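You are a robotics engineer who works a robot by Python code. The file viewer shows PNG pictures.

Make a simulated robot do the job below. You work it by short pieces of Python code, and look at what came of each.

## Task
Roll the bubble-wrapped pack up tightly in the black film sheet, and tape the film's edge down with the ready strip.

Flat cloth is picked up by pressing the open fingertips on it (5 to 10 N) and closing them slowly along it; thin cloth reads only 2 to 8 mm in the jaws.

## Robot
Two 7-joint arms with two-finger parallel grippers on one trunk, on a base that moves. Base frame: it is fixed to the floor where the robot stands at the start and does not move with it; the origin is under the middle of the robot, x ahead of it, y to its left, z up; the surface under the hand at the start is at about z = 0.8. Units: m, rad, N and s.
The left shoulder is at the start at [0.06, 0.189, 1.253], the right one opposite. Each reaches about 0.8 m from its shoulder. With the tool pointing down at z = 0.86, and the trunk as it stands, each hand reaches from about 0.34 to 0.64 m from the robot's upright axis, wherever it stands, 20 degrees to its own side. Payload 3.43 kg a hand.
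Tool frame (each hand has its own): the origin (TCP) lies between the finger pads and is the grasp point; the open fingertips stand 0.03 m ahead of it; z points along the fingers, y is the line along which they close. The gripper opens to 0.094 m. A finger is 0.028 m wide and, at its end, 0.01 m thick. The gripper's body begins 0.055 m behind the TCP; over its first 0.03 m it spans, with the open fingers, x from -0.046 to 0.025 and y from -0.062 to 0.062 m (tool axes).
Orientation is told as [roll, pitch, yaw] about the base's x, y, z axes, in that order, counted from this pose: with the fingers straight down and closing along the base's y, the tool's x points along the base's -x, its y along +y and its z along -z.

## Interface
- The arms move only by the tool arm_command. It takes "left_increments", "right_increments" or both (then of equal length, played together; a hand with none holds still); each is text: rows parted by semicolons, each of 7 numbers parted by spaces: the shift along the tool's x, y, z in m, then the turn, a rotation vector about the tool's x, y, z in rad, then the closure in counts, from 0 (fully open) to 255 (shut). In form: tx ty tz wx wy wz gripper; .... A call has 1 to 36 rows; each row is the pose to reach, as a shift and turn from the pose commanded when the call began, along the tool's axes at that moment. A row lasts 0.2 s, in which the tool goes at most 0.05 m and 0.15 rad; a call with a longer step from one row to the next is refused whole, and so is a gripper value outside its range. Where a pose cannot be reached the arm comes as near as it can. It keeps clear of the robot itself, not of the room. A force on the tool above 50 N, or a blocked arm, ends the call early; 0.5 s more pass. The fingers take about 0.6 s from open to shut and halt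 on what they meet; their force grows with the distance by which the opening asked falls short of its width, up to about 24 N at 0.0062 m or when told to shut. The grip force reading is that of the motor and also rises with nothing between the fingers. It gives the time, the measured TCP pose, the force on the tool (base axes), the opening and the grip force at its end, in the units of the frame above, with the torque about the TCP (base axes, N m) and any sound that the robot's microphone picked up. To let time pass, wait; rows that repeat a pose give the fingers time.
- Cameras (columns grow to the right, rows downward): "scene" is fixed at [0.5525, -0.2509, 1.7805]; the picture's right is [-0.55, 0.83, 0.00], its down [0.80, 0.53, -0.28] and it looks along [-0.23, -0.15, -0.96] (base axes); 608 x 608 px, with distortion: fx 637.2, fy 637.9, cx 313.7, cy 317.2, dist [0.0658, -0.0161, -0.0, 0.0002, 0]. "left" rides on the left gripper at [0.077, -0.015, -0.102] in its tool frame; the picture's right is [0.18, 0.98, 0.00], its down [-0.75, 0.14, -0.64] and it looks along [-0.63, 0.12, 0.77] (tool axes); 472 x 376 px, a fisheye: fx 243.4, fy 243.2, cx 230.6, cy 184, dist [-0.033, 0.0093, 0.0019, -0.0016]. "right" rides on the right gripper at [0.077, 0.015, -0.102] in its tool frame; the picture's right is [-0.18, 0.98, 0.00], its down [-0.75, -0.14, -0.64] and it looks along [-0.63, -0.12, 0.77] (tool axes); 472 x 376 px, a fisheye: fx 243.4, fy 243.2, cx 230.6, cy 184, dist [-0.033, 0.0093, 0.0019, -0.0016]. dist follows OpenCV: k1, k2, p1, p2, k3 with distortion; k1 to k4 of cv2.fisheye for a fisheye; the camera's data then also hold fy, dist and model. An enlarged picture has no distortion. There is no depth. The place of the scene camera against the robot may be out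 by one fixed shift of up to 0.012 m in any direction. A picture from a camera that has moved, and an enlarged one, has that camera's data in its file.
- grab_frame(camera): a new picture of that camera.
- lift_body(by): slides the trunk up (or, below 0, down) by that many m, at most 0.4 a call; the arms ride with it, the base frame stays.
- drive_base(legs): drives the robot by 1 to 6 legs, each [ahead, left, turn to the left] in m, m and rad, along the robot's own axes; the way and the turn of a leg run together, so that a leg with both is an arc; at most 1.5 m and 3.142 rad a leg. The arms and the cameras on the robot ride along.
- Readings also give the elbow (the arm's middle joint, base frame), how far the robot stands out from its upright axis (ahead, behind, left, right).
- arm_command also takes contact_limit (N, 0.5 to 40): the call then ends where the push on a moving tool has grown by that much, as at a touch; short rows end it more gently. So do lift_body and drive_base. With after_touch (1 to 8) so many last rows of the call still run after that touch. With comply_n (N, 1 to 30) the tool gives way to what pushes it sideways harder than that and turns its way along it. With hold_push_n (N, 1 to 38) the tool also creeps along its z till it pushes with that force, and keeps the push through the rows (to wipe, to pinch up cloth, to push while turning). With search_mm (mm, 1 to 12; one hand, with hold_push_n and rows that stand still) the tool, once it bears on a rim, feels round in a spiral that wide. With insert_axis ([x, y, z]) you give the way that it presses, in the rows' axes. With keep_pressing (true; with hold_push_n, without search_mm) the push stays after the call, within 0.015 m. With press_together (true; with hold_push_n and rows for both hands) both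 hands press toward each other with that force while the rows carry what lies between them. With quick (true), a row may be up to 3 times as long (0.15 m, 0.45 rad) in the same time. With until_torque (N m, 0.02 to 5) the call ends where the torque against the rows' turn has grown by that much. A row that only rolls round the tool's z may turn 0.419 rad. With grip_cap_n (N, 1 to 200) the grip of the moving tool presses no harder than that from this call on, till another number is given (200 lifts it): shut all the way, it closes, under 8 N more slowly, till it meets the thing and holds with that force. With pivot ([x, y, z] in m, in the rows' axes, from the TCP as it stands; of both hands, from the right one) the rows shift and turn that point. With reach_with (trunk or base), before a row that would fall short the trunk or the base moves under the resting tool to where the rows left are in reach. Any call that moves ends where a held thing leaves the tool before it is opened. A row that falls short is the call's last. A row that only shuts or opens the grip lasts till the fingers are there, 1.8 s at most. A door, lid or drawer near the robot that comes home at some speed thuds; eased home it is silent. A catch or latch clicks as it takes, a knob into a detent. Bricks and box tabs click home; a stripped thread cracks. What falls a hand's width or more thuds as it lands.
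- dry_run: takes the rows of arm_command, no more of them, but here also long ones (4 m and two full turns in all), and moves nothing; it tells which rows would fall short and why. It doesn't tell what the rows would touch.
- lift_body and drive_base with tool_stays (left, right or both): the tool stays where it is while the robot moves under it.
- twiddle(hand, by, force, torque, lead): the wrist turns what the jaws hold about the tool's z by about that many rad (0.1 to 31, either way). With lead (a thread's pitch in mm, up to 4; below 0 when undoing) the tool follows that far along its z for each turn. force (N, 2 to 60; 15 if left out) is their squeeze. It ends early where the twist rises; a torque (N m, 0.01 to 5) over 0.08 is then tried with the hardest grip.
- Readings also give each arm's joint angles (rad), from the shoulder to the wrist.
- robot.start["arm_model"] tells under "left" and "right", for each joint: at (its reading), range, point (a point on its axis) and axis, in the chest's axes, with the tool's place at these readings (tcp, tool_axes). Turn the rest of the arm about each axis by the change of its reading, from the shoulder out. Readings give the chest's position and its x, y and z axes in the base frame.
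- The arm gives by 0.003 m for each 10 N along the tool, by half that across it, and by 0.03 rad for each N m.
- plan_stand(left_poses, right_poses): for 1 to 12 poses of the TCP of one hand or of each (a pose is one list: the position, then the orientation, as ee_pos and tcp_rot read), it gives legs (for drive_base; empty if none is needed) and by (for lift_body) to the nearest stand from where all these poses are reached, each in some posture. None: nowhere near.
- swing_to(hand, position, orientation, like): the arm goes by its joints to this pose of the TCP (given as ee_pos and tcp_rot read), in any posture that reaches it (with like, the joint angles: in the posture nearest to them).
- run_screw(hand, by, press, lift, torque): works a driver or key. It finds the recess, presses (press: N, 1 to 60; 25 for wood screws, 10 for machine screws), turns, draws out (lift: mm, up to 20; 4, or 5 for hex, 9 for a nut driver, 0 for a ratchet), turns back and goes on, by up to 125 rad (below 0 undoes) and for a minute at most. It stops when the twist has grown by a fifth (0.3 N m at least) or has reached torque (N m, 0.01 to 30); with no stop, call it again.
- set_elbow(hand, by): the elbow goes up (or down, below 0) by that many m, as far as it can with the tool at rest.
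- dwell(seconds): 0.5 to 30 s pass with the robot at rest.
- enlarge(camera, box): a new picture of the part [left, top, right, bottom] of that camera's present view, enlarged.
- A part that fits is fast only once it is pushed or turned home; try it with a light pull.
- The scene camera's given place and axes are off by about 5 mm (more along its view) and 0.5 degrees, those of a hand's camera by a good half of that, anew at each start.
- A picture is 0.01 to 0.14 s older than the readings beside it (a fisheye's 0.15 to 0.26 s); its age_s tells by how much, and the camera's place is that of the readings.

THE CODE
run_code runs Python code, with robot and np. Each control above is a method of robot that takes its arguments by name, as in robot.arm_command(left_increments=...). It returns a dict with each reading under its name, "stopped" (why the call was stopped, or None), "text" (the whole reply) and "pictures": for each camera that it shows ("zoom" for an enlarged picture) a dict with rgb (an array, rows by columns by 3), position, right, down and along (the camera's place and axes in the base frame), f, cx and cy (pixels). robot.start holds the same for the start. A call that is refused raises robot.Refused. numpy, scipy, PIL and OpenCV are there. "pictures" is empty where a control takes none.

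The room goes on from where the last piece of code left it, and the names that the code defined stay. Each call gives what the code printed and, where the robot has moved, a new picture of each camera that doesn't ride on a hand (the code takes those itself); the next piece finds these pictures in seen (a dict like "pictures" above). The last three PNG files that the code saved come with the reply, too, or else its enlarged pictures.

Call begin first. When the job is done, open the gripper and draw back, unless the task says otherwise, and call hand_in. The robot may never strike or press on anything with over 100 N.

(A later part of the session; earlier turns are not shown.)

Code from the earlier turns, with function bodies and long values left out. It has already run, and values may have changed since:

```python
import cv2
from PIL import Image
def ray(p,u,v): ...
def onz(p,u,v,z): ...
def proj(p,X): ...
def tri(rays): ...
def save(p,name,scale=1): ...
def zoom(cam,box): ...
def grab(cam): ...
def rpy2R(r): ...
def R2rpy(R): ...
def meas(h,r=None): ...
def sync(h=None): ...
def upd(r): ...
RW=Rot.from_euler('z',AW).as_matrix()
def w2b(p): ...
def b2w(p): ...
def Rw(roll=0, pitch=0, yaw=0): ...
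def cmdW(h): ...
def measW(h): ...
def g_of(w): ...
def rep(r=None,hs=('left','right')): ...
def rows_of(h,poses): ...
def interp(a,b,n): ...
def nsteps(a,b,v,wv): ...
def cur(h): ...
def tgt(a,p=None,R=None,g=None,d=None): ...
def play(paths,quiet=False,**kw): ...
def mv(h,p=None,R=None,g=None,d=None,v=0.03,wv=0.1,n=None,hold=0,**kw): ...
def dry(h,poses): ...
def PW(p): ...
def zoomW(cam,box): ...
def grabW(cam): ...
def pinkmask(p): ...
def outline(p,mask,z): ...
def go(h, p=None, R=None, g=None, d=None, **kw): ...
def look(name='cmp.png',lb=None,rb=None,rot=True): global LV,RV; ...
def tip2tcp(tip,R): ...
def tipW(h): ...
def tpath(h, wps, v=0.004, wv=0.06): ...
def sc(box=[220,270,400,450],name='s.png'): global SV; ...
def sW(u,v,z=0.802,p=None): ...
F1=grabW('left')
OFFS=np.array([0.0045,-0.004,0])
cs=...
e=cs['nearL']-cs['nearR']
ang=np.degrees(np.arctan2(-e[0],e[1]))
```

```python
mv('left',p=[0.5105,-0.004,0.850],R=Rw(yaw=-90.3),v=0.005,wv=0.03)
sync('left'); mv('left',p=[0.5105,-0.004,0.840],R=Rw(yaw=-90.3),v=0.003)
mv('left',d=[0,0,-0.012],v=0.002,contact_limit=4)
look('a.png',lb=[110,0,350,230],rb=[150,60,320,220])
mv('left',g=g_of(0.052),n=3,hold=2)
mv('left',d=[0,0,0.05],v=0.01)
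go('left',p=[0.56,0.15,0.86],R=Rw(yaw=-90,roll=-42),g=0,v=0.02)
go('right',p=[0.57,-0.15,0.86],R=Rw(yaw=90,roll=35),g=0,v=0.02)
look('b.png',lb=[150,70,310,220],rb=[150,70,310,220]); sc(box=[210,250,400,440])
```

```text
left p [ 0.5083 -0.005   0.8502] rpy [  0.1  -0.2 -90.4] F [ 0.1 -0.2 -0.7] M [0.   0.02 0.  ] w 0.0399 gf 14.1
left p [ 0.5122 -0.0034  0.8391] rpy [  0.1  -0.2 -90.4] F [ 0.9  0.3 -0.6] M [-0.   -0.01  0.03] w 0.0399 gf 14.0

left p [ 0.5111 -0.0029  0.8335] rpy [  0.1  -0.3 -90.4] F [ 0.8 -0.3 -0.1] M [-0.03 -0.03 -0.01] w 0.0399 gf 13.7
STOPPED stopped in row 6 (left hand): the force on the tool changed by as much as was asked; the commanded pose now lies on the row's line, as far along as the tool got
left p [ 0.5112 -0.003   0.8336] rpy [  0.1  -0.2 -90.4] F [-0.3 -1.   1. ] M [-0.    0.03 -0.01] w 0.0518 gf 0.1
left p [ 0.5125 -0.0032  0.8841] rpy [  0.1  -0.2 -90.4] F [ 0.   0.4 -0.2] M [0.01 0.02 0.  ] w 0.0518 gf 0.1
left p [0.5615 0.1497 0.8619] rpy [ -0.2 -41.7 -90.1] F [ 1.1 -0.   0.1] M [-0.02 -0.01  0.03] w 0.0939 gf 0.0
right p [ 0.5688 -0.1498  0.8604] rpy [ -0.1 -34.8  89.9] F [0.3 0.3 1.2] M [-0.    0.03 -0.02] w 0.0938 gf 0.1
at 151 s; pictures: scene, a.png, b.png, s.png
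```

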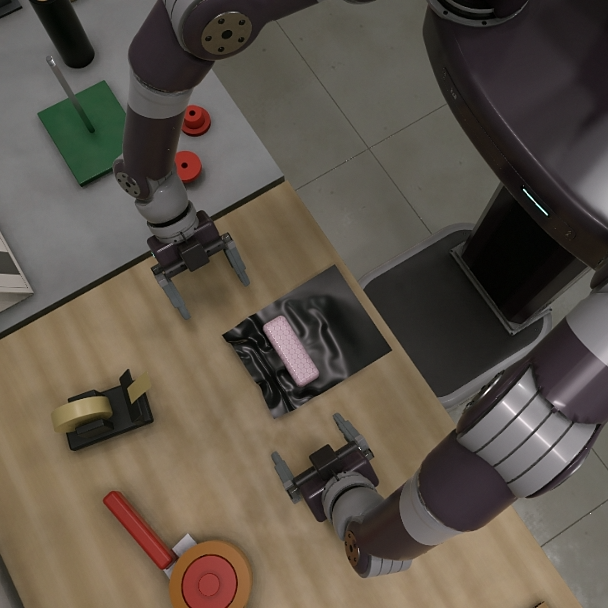

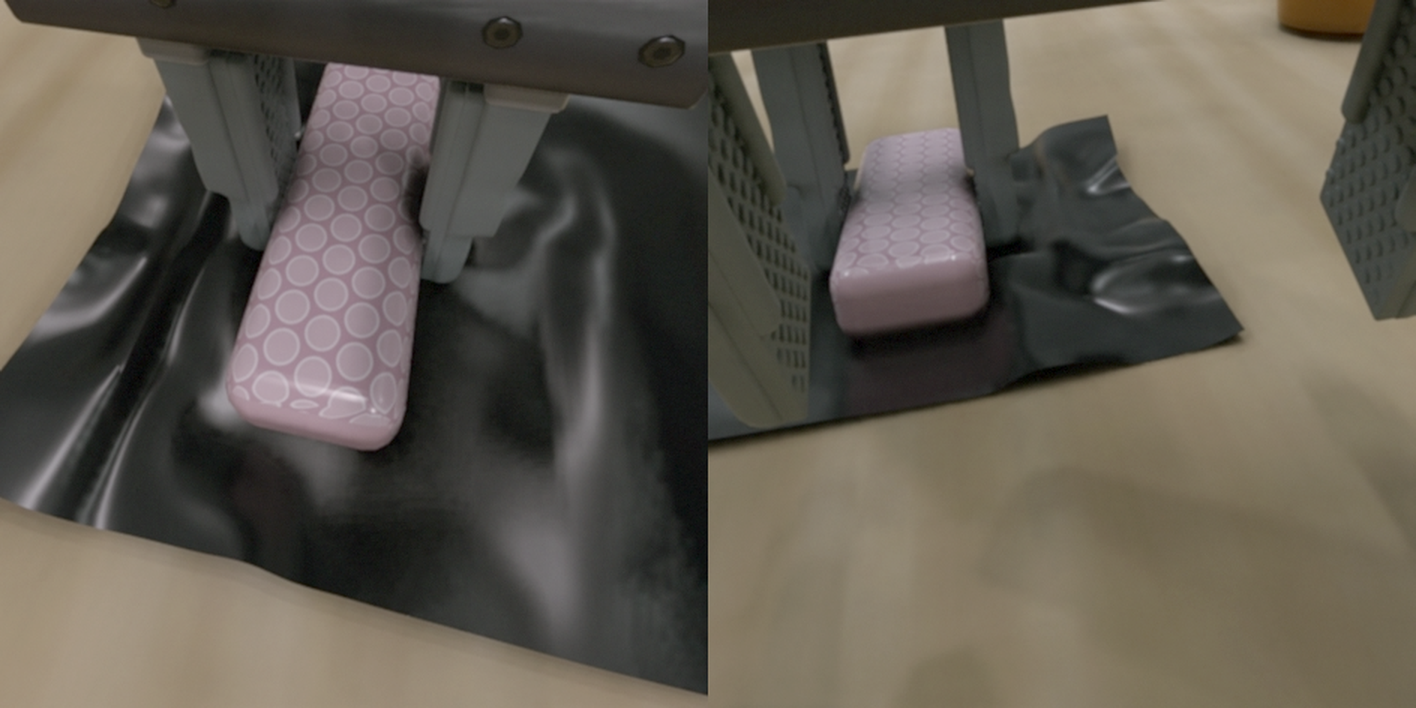

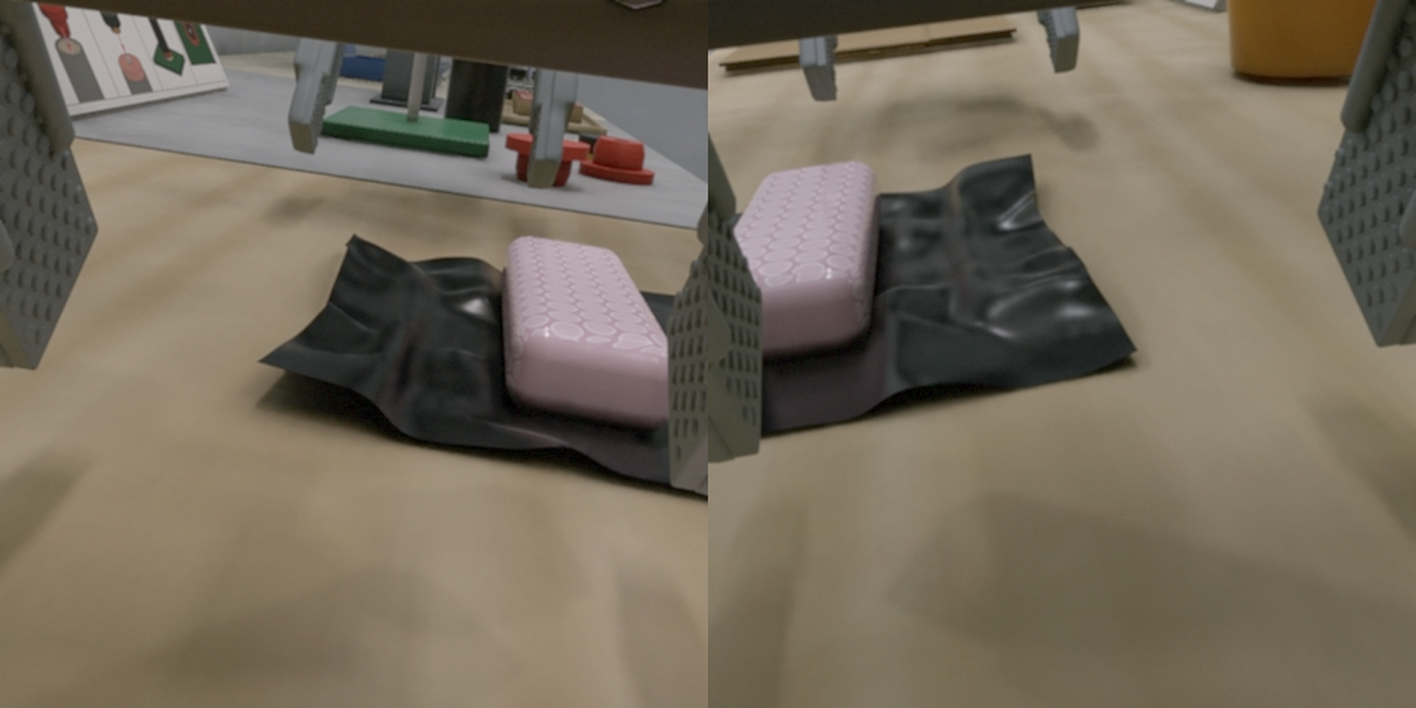

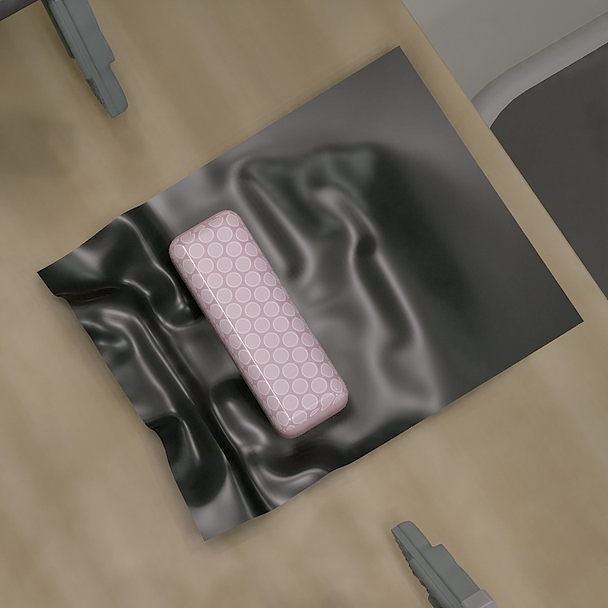

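```python
def lr(u,v):
    # ray for a pixel of the composite made by look()
    p=LV if u<708 else RV
    if u>=708: u-=708
    n=p['rgb'].shape[0]
    return ray(p,n-1-((u+.5)/1.5-.5),n-1-((v+.5)/1.5-.5))
def sr(u,v):
    o,d=ray(SV,u,v); return o+OFFS,d
def T3(*a): 
    X,e=tri(a); print(X,np.round(e,4)); return X
T3(lr(259,361),lr(1030,155),sr(205,541))
T3(lr(354,235),lr(1136,350),sr(37,272))
T3(lr(327,305),lr(1070,248),sr(157,432))
T3(lr(346,258),lr(1108,305),sr(70,305))
T3(lr(335,285),lr(1082,262),sr(130,400))
print(outline(SV,pinkmask(SV),0.813))
```

```text
[0.587  0.0759 0.8105] [0.0009 0.0016 0.0013]
[ 0.5884 -0.0837  0.8052] [0.0021 0.0027 0.0014]
[0.5836 0.0122 0.8001] [0.0055 0.0089 0.007 ]
[ 0.5859 -0.0593  0.804 ] [0.0014 0.0041 0.0037]
[ 0.5851 -0.0075  0.8017] [0.0052 0.0077 0.0054]
((504.2933654785156, 2.4840927124023438), (115.89031982421875, 40.11578369140625), 89.56249237060547)
at 151 s; pictures: none, as the robot has not moved
```

```python
go('right',p=[0.58,-0.10,0.90],R=Rw(yaw=45),g=g_of(0.06),v=0.03,wv=0.13)
go('right',p=[0.607,-0.012,0.87],R=Rw(yaw=0),v=0.03,wv=0.13)
RL=Rw(yaw=-90,roll=-48)
TL=(tip2tcp([0.506,0.036,0.842],RL),RL,g_of(0.008))
print(TL[0],dry('left',[TL]))
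RV=zoomW('right',[110,0,370,230]); Image.fromarray((255*(RV['rgb']/255.)**0.6).astype(np.uint8)).resize((944,944),Image.LANCZOS).save('r.png')
```

```text
right p [ 0.5806 -0.0997  0.8996] rpy [-0.2 -0.4 44.8] F [-0.4 -0.3  0.5] M [ 0.02 -0.    0.01] w 0.06 gf 0.0
right p [ 0.6066 -0.0118  0.8694] rpy [-0.2  0.3  0.1] F [ 0.7 -0.1  1.1] M [ 0.    0.02 -0.02] w 0.06 gf 0.0
[0.506  0.0583 0.8621] every row is in reach
at 155 s; pictures: scene, r.png
```

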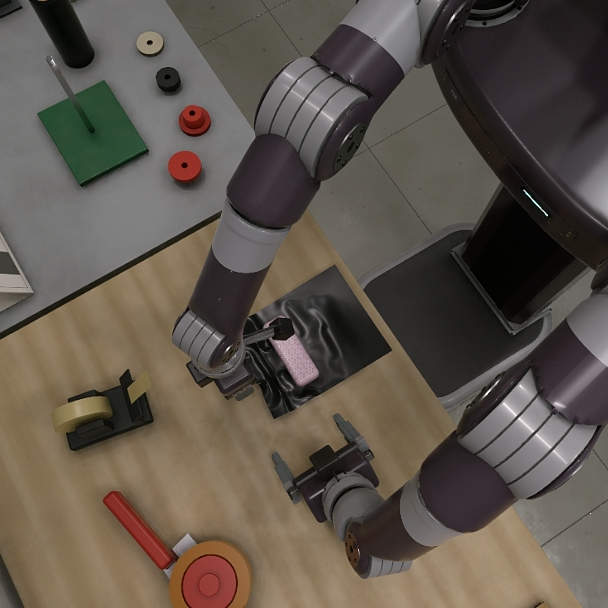

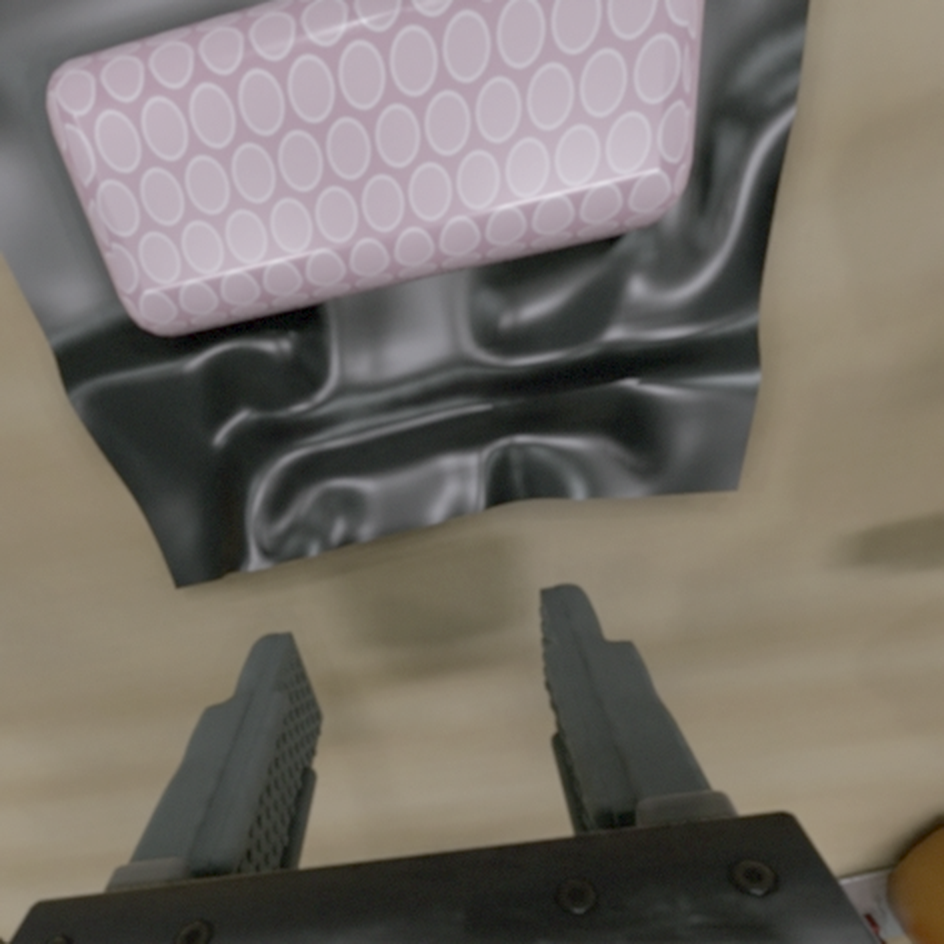

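```python
def overlay(p,pts,name,scale=2,gamma=0.6,rot=True,cols=None,lines=False):
    im=(255*(p['rgb']/255.)**gamma).astype(np.uint8); n=im.shape[0]
    im=cv2.resize(im,None,fx=scale,fy=scale,interpolation=cv2.INTER_CUBIC)
    for i,P in enumerate(pts):
        uv=(proj(p,np.array(P))+.5)*scale-.5
        c=(cols or [(255,0,0),(0,255,0),(0,128,255),(255,255,0),(255,0,255),(0,255,255)])[i%6]
        if lines: cv2.polylines(im,[np.round(uv).astype(np.int32)],False,c,1,cv2.LINE_AA)
        else:
            for u,v in uv: cv2.circle(im,(int(round(u)),int(round(v))),2,c,-1)
    if rot: im=im[::-1,::-1]
    if name: Image.fromarray(im).save(name)
    return im
ep=[(177,588),(240,573),(300,557),(360,541),(420,527),(483,510),(520,502),(580,499),(650,494),(738,490)]
P=[[onz(RV,u/2,v/2,z) for u,v in ep] for z in (0.802,0.806,0.810,0.814)]
print(np.array(P[1]))
L2=zoomW('left',[215,100,305,190])
overlay(L2,P,'a.png')
```

```text
[[ 0.5888 -0.0866  0.806 ]
 [ 0.5878 -0.0663  0.806 ]
 [ 0.5864 -0.0474  0.806 ]
 [ 0.5851 -0.0292  0.806 ]
 [ 0.5843 -0.0117  0.806 ]
 [ 0.5829  0.0061  0.806 ]
 [ 0.5826  0.0163  0.806 ]
 [ 0.5848  0.0323  0.806 ]
 [ 0.5869  0.0508  0.806 ]
 [ 0.5901  0.0739  0.806 ]]
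at 155 s; pictures: a.png
```

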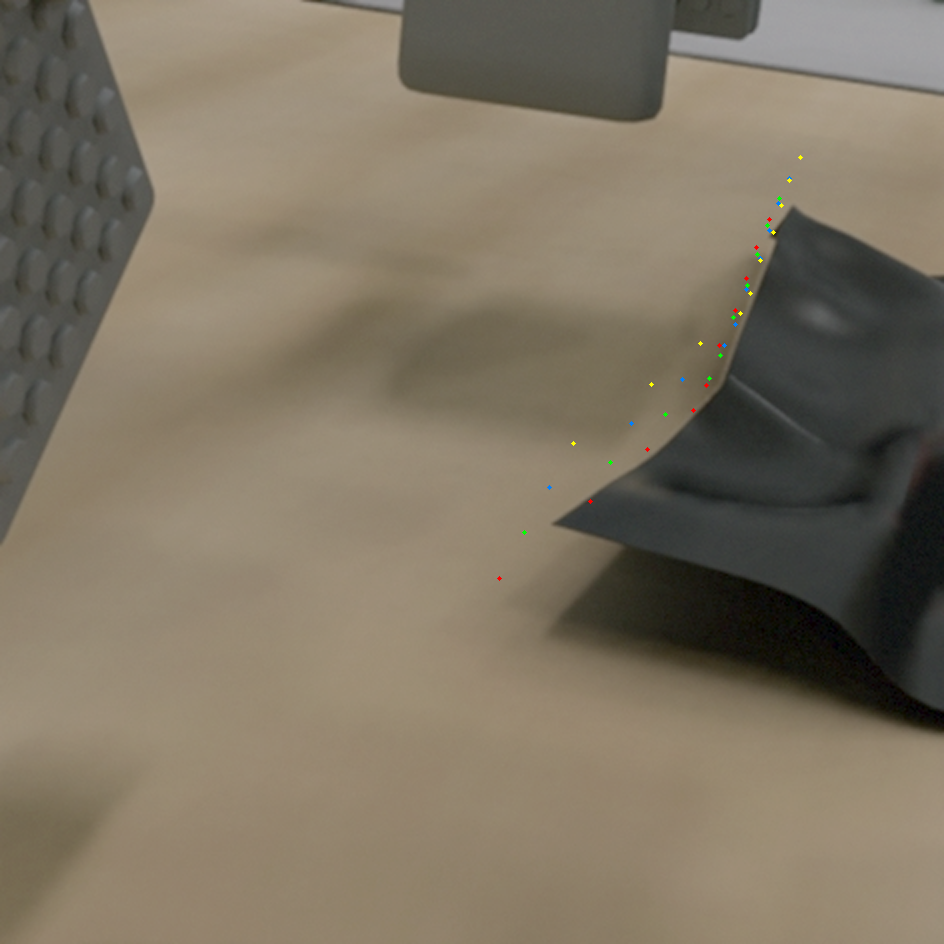

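```python
sync()
go('left',p=TL[0]+[0,0.02,0.015],R=RL,g=TL[2],v=0.02)
mv('left',p=TL[0],v=0.01)
mv('left',d=[0,0,-0.015],v=0.002,contact_limit=2.5)
mv('left',d=[0,0,-0.001],n=1,hold=3)
print('tip',tipW('left'))
sync('right')
mv('right',p=[0.605,-0.008,0.838],R=Rw(yaw=0),v=0.01)
mv('right',p=[0.605,-0.008,0.8315],v=0.002,contact_limit=3)
look('a.png',lb=[150,70,310,220],rb=[110,0,370,230])
```

```text
left p [0.5052 0.0776 0.8761] rpy [  0.1 -48.  -90.1] F [-0.7 -0.2 -0.6] M [0.01 0.02 0.02] w 0.0145 gf 0.2
left p [0.5057 0.0584 0.8623] rpy [  0.  -48.  -90.1] F [-0.1 -0.5 -0.3] M [ 0.   -0.03  0.  ] w 0.0083 gf 0.1

left p [0.5052 0.0587 0.8541] rpy [  0.  -48.  -90.1] F [-0.8 -0.   0.2] M [-0.04  0.   -0.01] w 0.0083 gf 0.0
STOPPED stopped in row 7 (left hand): the force on the tool changed by as much as was asked; the commanded pose now lies on the row's line, as far along as the tool got
left p [0.5043 0.0583 0.8553] rpy [  0.1 -48.1 -90.1] F [-0.3 -0.7  2.6] M [-0.06  0.02  0.  ] w 0.0083 gf 0.2
tip [0.5043 0.036  0.8353]
right p [ 0.605  -0.0094  0.8382] rpy [-0.2  0.3  0.3] F [-0.5  0.8 -0.5] M [ 0.01 -0.03  0.02] w 0.06 gf 0.0
right p [ 0.6056 -0.009   0.8303] rpy [-0.2  0.3  0.3] F [-0.1  0.2  0. ] M [ 0.01 -0.02  0.  ] w 0.06 gf 0.1
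at 165 s; pictures: scene, a.png
```

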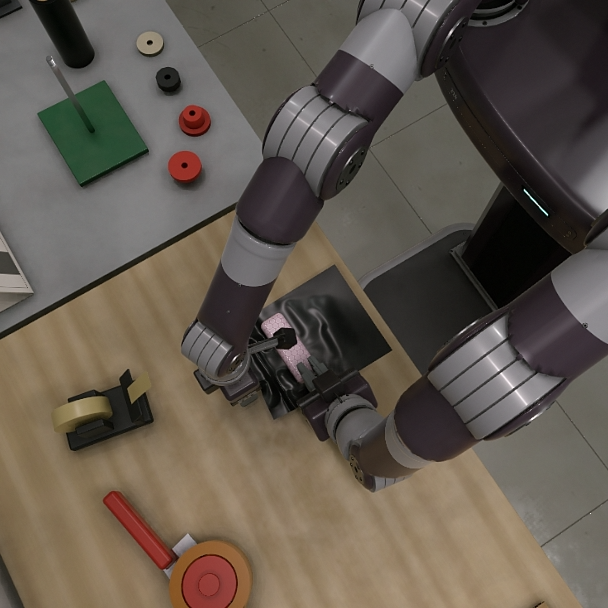

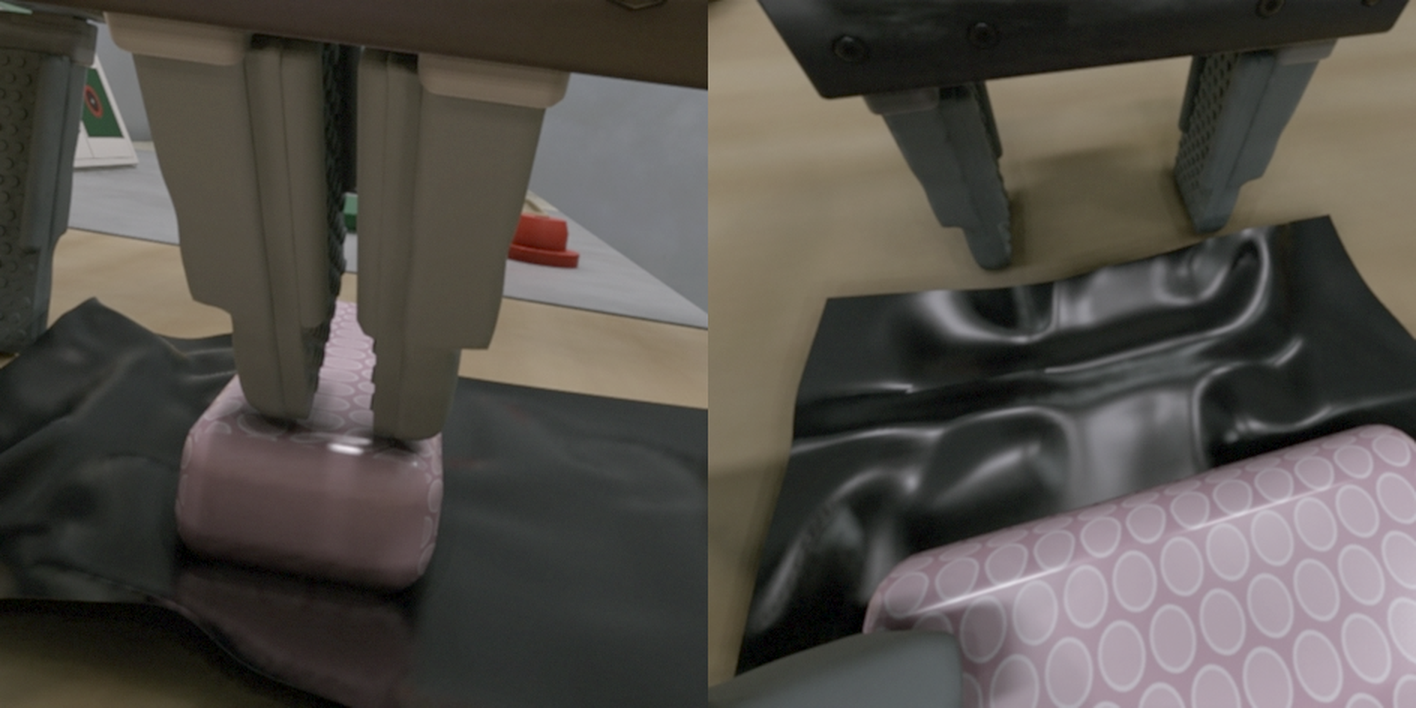

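```python
R00=Rw(yaw=0); y=-0.008
play({'right':tpath('right',[([0.596,y,0.8022],R00),([0.593,y,0.806],R00),([0.590,y,0.812],R00)],v=0.002)})
look('a.png',lb=[170,70,330,220],rb=[110,0,370,230])
```

```text
right p [ 0.5893 -0.008   0.8417] rpy [-0.1  0.3  0.3] F [ 0.4  0.4 -0.3] M [0.   0.   0.04] w 0.06 gf 0.0
at 168 s; pictures: scene, a.png
```

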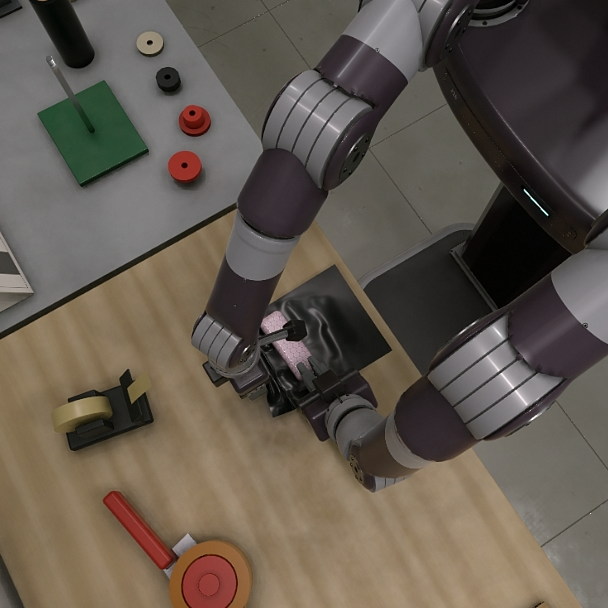

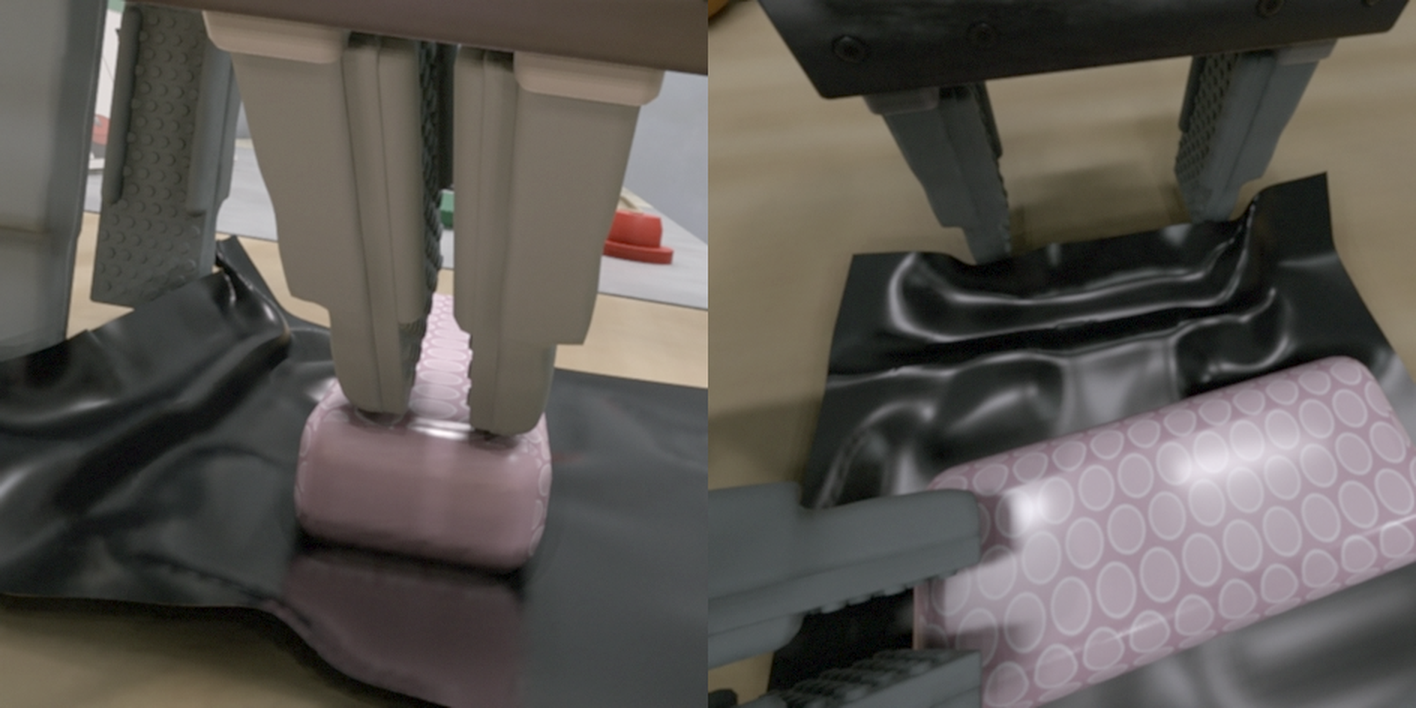

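```python
play({'right':tpath('right',[([0.5845,y,0.8205],R00),([0.577,y,0.830],R00)],v=0.002)})
look('a.png',lb=[170,70,330,220],rb=[110,0,370,230])
```

```text
right p [ 0.5768 -0.0075  0.8604] rpy [-0.1  0.3  0.3] F [-1.1  1.  -0.3] M [ 0.03 -0.02  0.02] w 0.06 gf 0.0
at 171 s; pictures: scene, a.png
```

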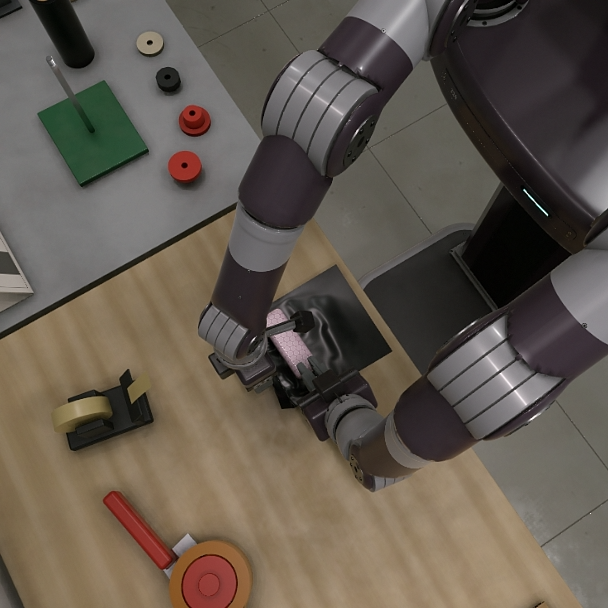

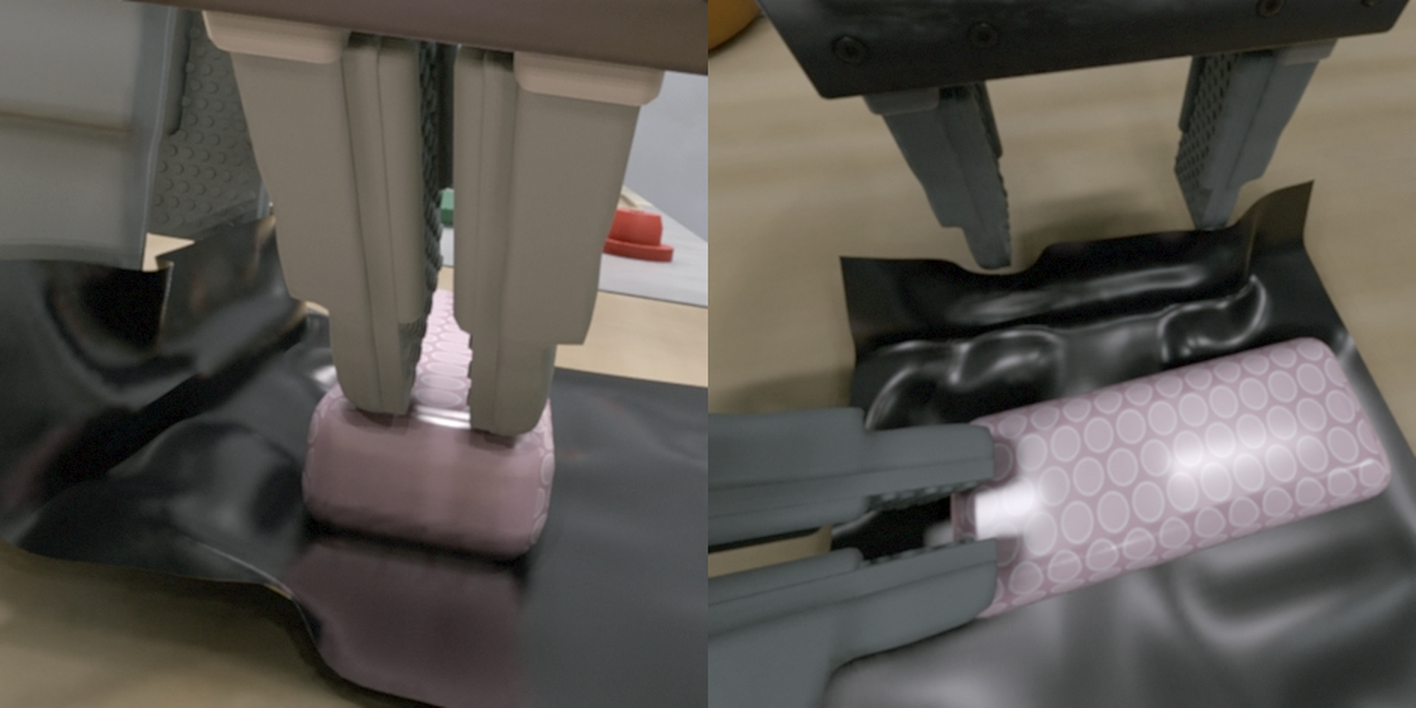

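```python
def lz(u,v,z):
    o,d=lr(u,v); return o+d*(z-o[2])/d[2]
print(lz(1316,338,0.815),lz(1388,478,0.815),lz(1355,400,0.815),lz(955,520,0.818))
r=upd(robot.dwell(seconds=2)); rep(r)
look('a.png',lb=[170,70,330,220],rb=[110,0,370,230])
```

```text
[ 0.5276 -0.0726  0.815 ] [ 0.4909 -0.0739  0.815 ] [ 0.5094 -0.0753  0.815 ] [0.503  0.0396 0.818 ]
left p [0.5038 0.0591 0.8554] rpy [  0.1 -48.  -90.1] F [ 0.2 -0.1  0.6] M [-0.01  0.    0.01] w 0.0083 gf 0.0
right p [ 0.5768 -0.0075  0.8603] rpy [-0.2  0.3  0.3] F [-0.7  0.   0.3] M [ 0.04 -0.01 -0.03] w 0.06 gf 0.0
at 173 s; pictures: scene, a.png
```

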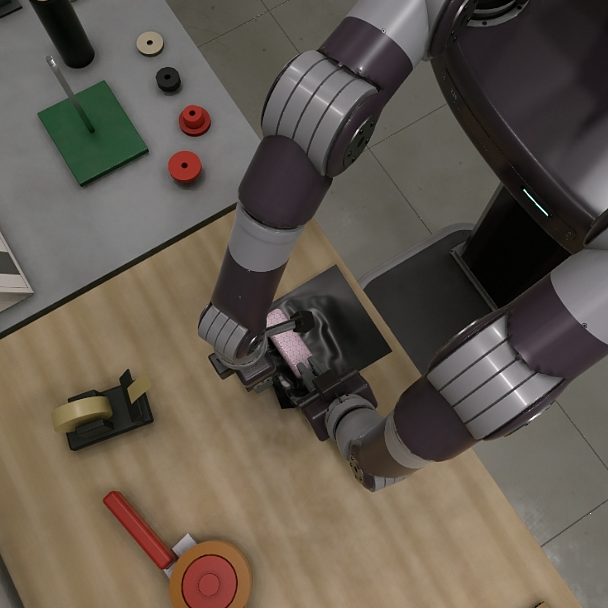

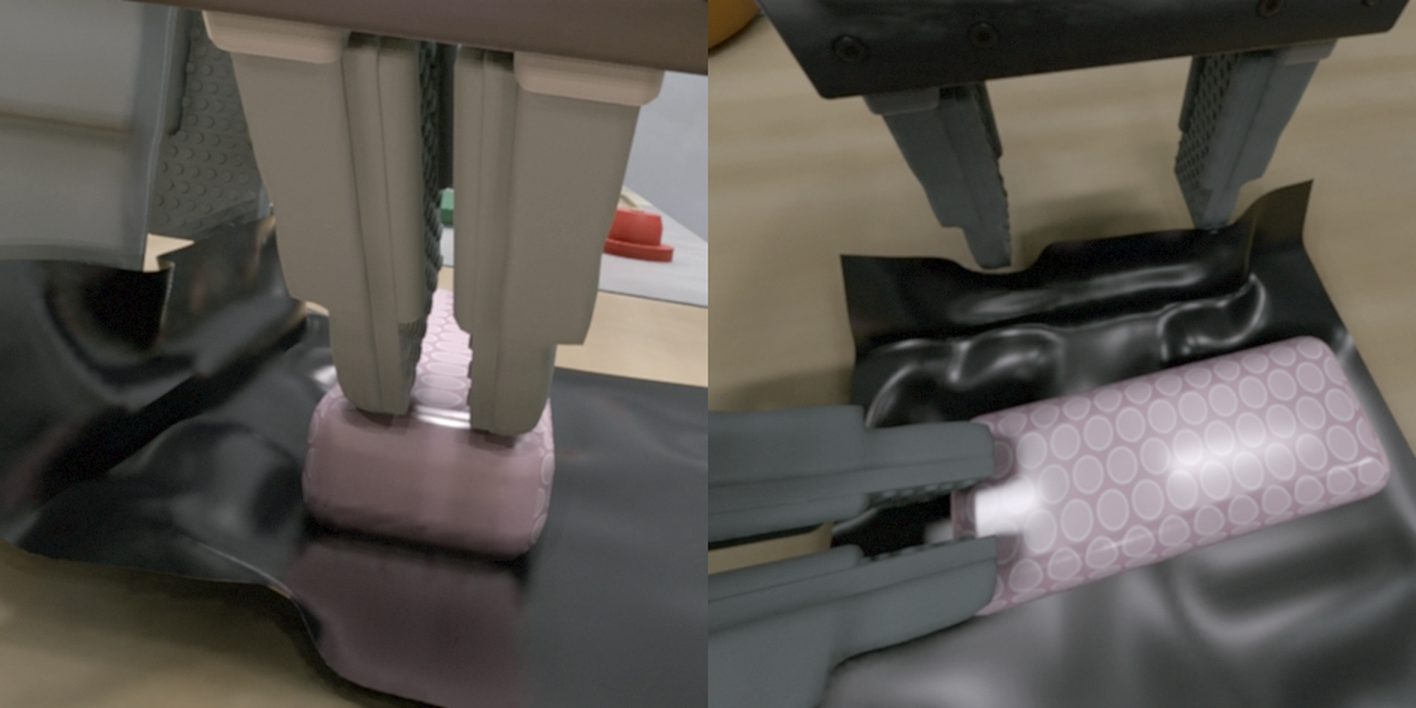

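```python
sync()
mv('left',d=[0,0.01,0.03],v=0.01,quiet=True)
mv('right',d=[0.015,0,0.02],v=0.01,quiet=True)
def park(xl=0.53,xr=0.53):
    go('left',p=[xl,0.16,0.865],R=Rw(yaw=-90,roll=-42),g=0,v=0.025,wv=0.12)
    go('right',p=[xr,-0.165,0.865],R=Rw(yaw=90,roll=40),g=0,v=0.025,wv=0.12)
go('right',p=[0.58,-0.12,0.90],R=Rw(yaw=45,roll=10),v=0.03,wv=0.13)
park()
look('b.png',lb=[150,70,310,220],rb=[150,70,310,220]); sc(box=[210,250,400,440])
print(outline(SV,pinkmask(SV),0.813))
```

```text
right p [ 0.581  -0.12    0.8988] rpy [ 7.4 -7.2 44.1] F [-0.2 -0.1  0. ] M [-0.02 -0.06 -0.01] w 0.06 gf 0.1
left p [0.5298 0.1595 0.8638] rpy [  0.1 -41.9 -90.3] F [ 0.1 -0.4 -0.6] M [0.04 0.02 0.01] w 0.094 gf 0.0
right p [ 0.5313 -0.1641  0.8656] rpy [  0.1 -40.   90.1] F [-0.4  0.6  0.6] M [-0.01  0.02  0.01] w 0.0942 gf 0.1
((500.88232421875, -9.929496765136719), (40.30326843261719, 116.47960662841797), 2.222043037414551)
at 183 s; pictures: scene, b.png, s.png
```

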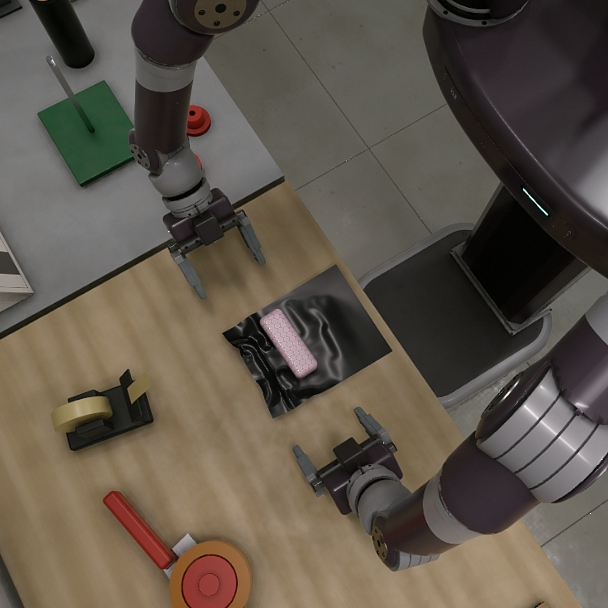

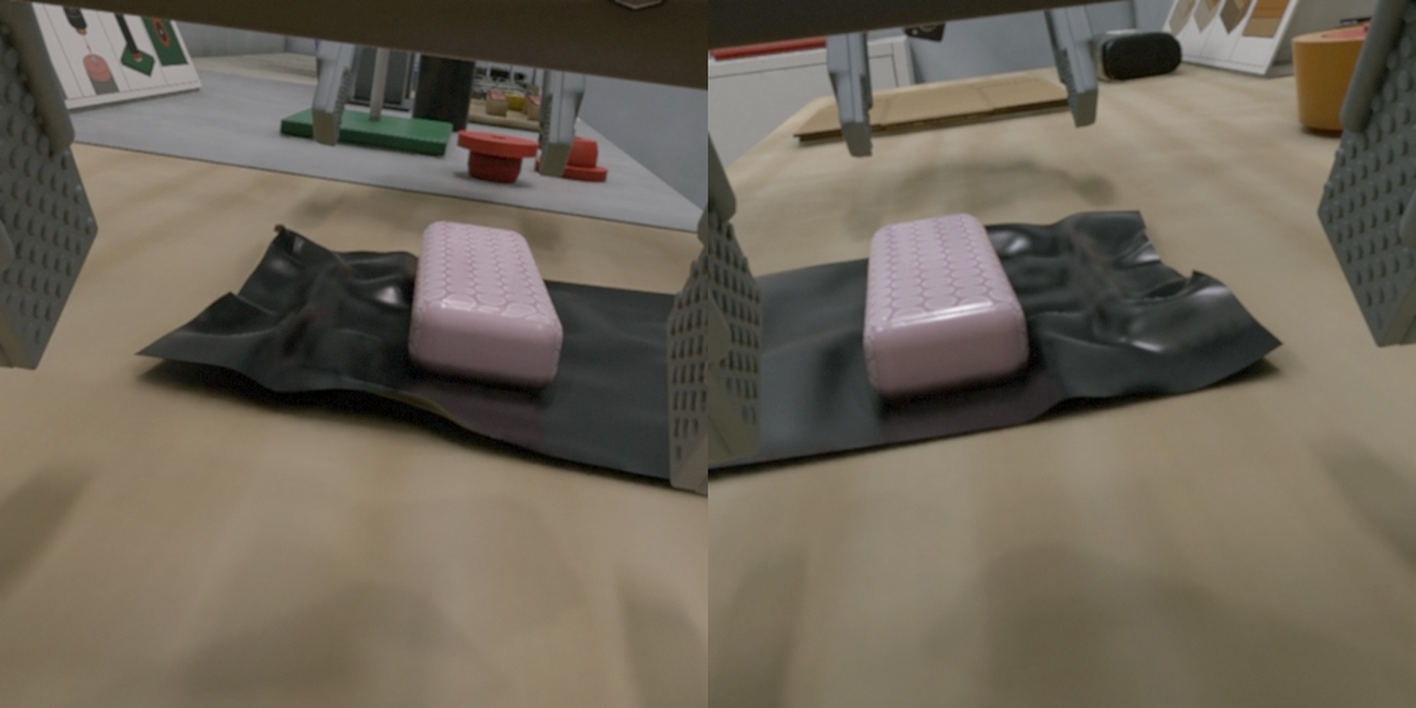

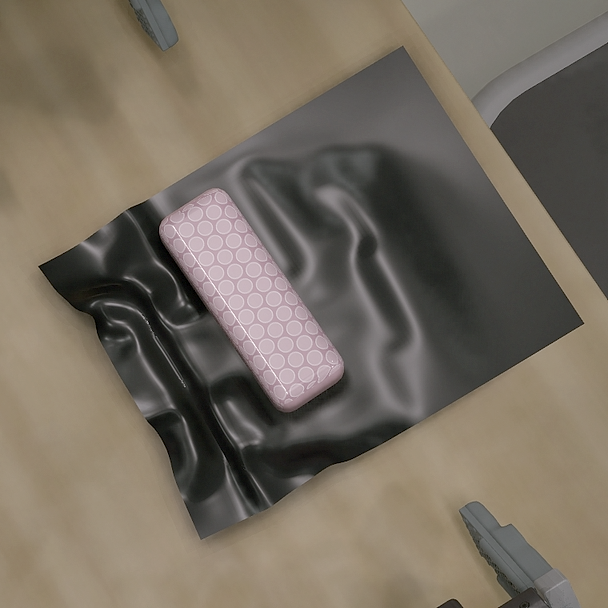

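```python
print([onz(F1,u/2,v/2,0.8) for u,v in [(163,5),(172,100),(188,200),(205,280)]])
print([sW(u,v,0.8) for u,v in [(402,0),(480,113),(606,297)]])
go('right',p=[0.40,-0.30,1.0],R=Rw(yaw=20),v=0.04,wv=0.14)
T=(np.array([0.22,-0.42,1.05]),Rw(yaw=-130),0)
print(dry('right',[(np.array([0.3,-0.38,1.05]),Rw(yaw=-60),0),T]))
```

```text
[array([0.3551, 0.1052, 0.8   ]), array([0.3552, 0.0619, 0.8   ]), array([0.3549, 0.0147, 0.8   ]), array([ 0.3539, -0.0274,  0.8   ])]
[array([ 0.3561, -0.1099,  0.8   ]), array([ 0.3558, -0.037 ,  0.8   ]), array([0.3557, 0.0765, 0.8   ])]
right p [ 0.4004 -0.2999  1.001 ] rpy [-0.2 -0.1 19.8] F [0.4 0.5 0.3] M [-0.02  0.01  0.02] w 0.0942 gf 0.0
every row is in reach
at 187 s; pictures: scene
```

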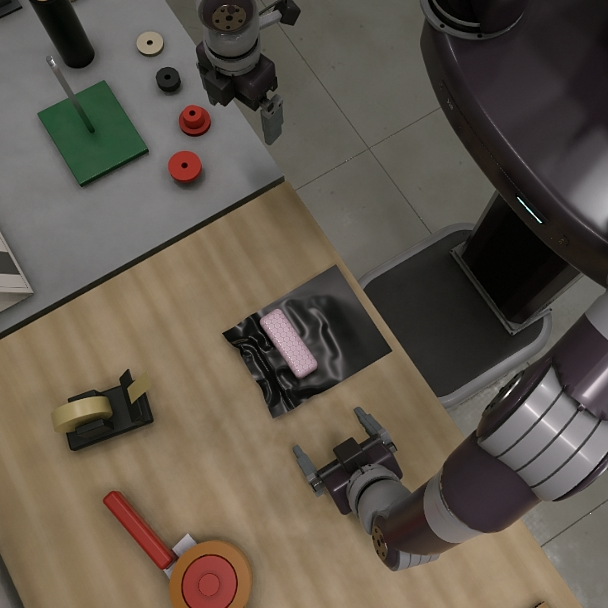

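```python
T=(np.array([0.25,-0.42,1.05]),Rw(yaw=-150),0)
print(dry('right',[(np.array([0.3,-0.38,1.05]),Rw(yaw=-60),0),T]))
mv('right',p=[0.3,-0.38,1.05],R=Rw(yaw=-60),v=0.04,wv=0.14,quiet=True)
mv('right',p=T[0],R=T[1],v=0.04,wv=0.14)
G=grabW('right'); im=overlay(G,[[[x,y,0] for x,y in [(-0.34,-0.3),(-0.34,0),(-0.34,0.3),(-0.2,-0.3),(-0.5,-0.3),(-0.5,0)]]],'r.png',rot=True)
```

```text
every row is in reach
right p [ 0.2499 -0.4216  1.0514] rpy [   0.1    0.1 -150.3] F [-0.3  0.6  0.2] M [ 0.04  0.02 -0.04] w 0.0942 gf 0.0
at 192 s; pictures: scene, r.png
```

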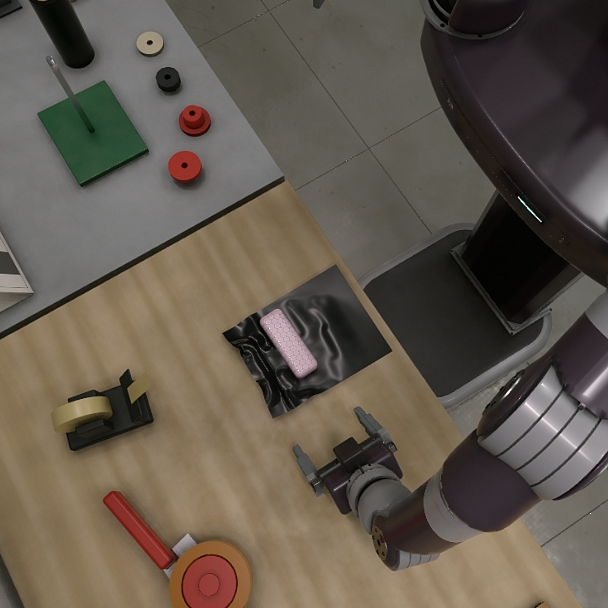

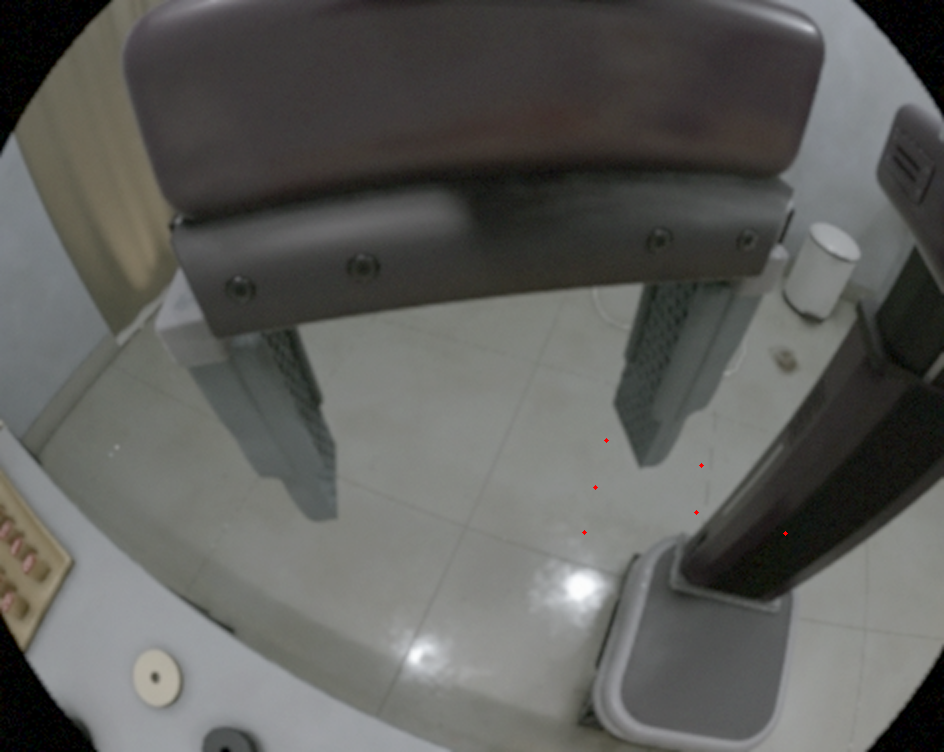

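```python
mv('right',p=[0.35,-0.33,1.02],R=Rw(yaw=-50),v=0.04,wv=0.14,quiet=True)
go('right',p=[0.43,-0.10,0.92],R=Rw(yaw=0),g=g_of(0.08),v=0.04,wv=0.14)
go('right',p=[0.425,-0.004,0.84],v=0.02)
mv('right',d=[0,0,-0.014],v=0.002,contact_limit=3)
mv('right',n=1,hold=3,hold_push_n=4)
mv('right',d=[-0.040,0,0],n=16,hold=1,hold_push_n=4)
mv('right',d=[0,0,0.03],v=0.01)
go('right',p=[0.42,-0.19,0.89],R=Rw(yaw=60,roll=20),g=0,v=0.03,wv=0.14)
sc(box=[230,230,430,430])
print(outline(SV,pinkmask(SV),0.813))
```

```text
right p [ 0.4309 -0.1009  0.9225] rpy [0.5 0.  0. ] F [ 0.1 -0.5  0. ] M [-0.01 -0.02  0.01] w 0.0801 gf 0.1
right p [ 0.4243 -0.0035  0.8393] rpy [0.3 0.  0. ] F [ 0.2 -0.5  0.2] M [0.01 0.   0.01] w 0.0801 gf 0.0

right p [ 0.4254 -0.0029  0.8319] rpy [0.3 0.  0. ] F [ 0.3 -0.3 -0.5] M [0.03 0.01 0.03] w 0.0801 gf 0.2
STOPPED stopped in row 6 (right hand): the force on the tool changed by as much as was asked; the commanded pose now lies on the row's line, as far along as the tool got
right p [ 0.4254 -0.0027  0.8316] rpy [ 0.2 -0.1 -0. ] F [ 0.5 -0.3  4.4] M [-0.22 -0.02 -0.02] w 0.0801 gf 0.3
right p [ 0.3852 -0.0049  0.8317] rpy [ 0.3 -0.2  0.1] F [ 1.1 -0.   2.7] M [-0.13 -0.    0.04] w 0.0801 gf 0.1
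right p [ 0.3867 -0.0029  0.8601] rpy [ 0.5 -0.1 -0.1] F [-0.4 -0.6 -0.4] M [ 0.   -0.01  0.  ] w 0.0801 gf 0.1
right p [ 0.4208 -0.1902  0.8894] rpy [ 10.3 -16.8  58.5] F [ 1.1  0.2 -0.3] M [-0.02  0.    0.  ] w 0.0939 gf 0.0
((461.3144836425781, -10.894805908203125), (40.253746032714844, 116.02532196044922), 1.9035927057266235)
at 210 s; pictures: scene, s.png
```

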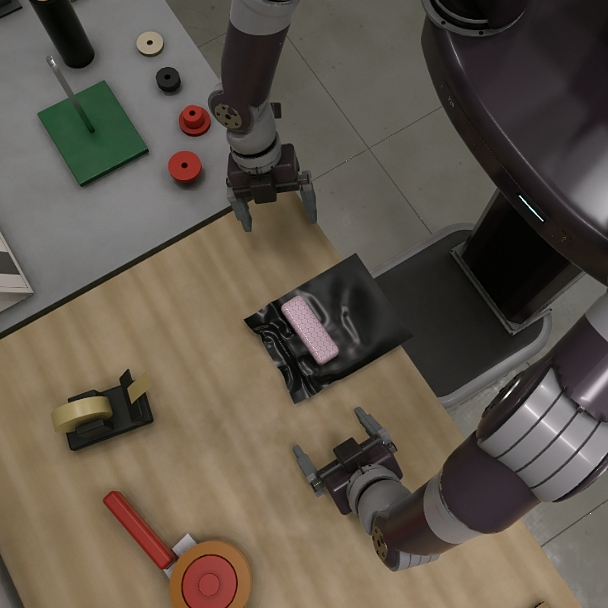

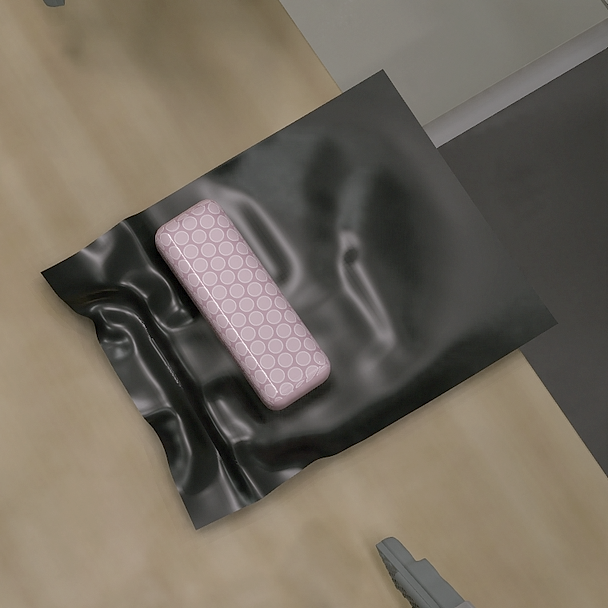

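```python
def poseB(p,R): return [float(x) for x in list(w2b(p))+list(R2rpy(RW@R))]
def RH(h,pitch): return Rw(yaw=90 if h=='right' else -90,pitch=pitch)
r=upd(robot.drive_base(legs=[[-0.15,0,0]])); r=upd(robot.dwell(seconds=0.5)); sync(); rep()
print(b2w([*r['robot x, y, heading'][:2],0]),r['robot x, y, heading'],r['chest position'])
print(dry('right',[(np.array([0.27,-0.15,0.88]),RH('right',-45),0),(np.array([0.25,-0.03,0.83]),RH('right',-90),0),(np.array([0.27,-0.023,0.812]),RH('right',-90),0),(np.array([0.317,-0.023,0.812]),RH('right',-90),0),(np.array([0.40,-0.023,0.85]),RH('right',-90),0),(np.array([0.42,-0.023,0.84]),RH('right',0),0)]))
print(dry('left',[(np.array([0.466,0.004,0.87]),RH('left',0),0),(np.array([0.466,0.004,0.833]),RH('left',0),0),(np.array([0.33,0.015,0.833]),RH('left',0),0),(np.array([0.33,0.015,0.85]),RH('left',-90),0),(np.array([0.40,0.015,0.85]),RH('left',-90),0)]))
```

```text
left p [0.3808 0.1586 0.8644] rpy [  0.  -41.9 -90.4] F [-0.4  0.6  0.4] M [-0.02  0.01 -0.01] w 0.094 gf 0.0
right p [ 0.2679 -0.1904  0.89  ] rpy [ 10.4 -17.2  58.3] F [1.4 0.4 0.4] M [ 0.03  0.01 -0.01] w 0.0939 gf 0.1
[-0.0911 -0.006   0.    ] [-0.1634, -0.1668, -0.439] [-0.1611, -0.1654, 1.2478]
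right hand would fall short: row 1, 2, 3, 4, 5, 6 (row 1: joint 3, 7 at its end (1 is at the shoulder); short by 0.027 m and 0.716 rad; another posture of the arm reaches the last pose; with reach_with the robot looks for a place from which the rows are in reach)
left hand would fall short: row 4, 5 (row 4: joint 3, 6 at its end (1 is at the shoulder); short by 0.006 m and 0.559 rad; another posture of the arm reaches the last pose; with reach_with the robot looks for a place from which the rows are in reach)
at 213 s; pictures: scene
```

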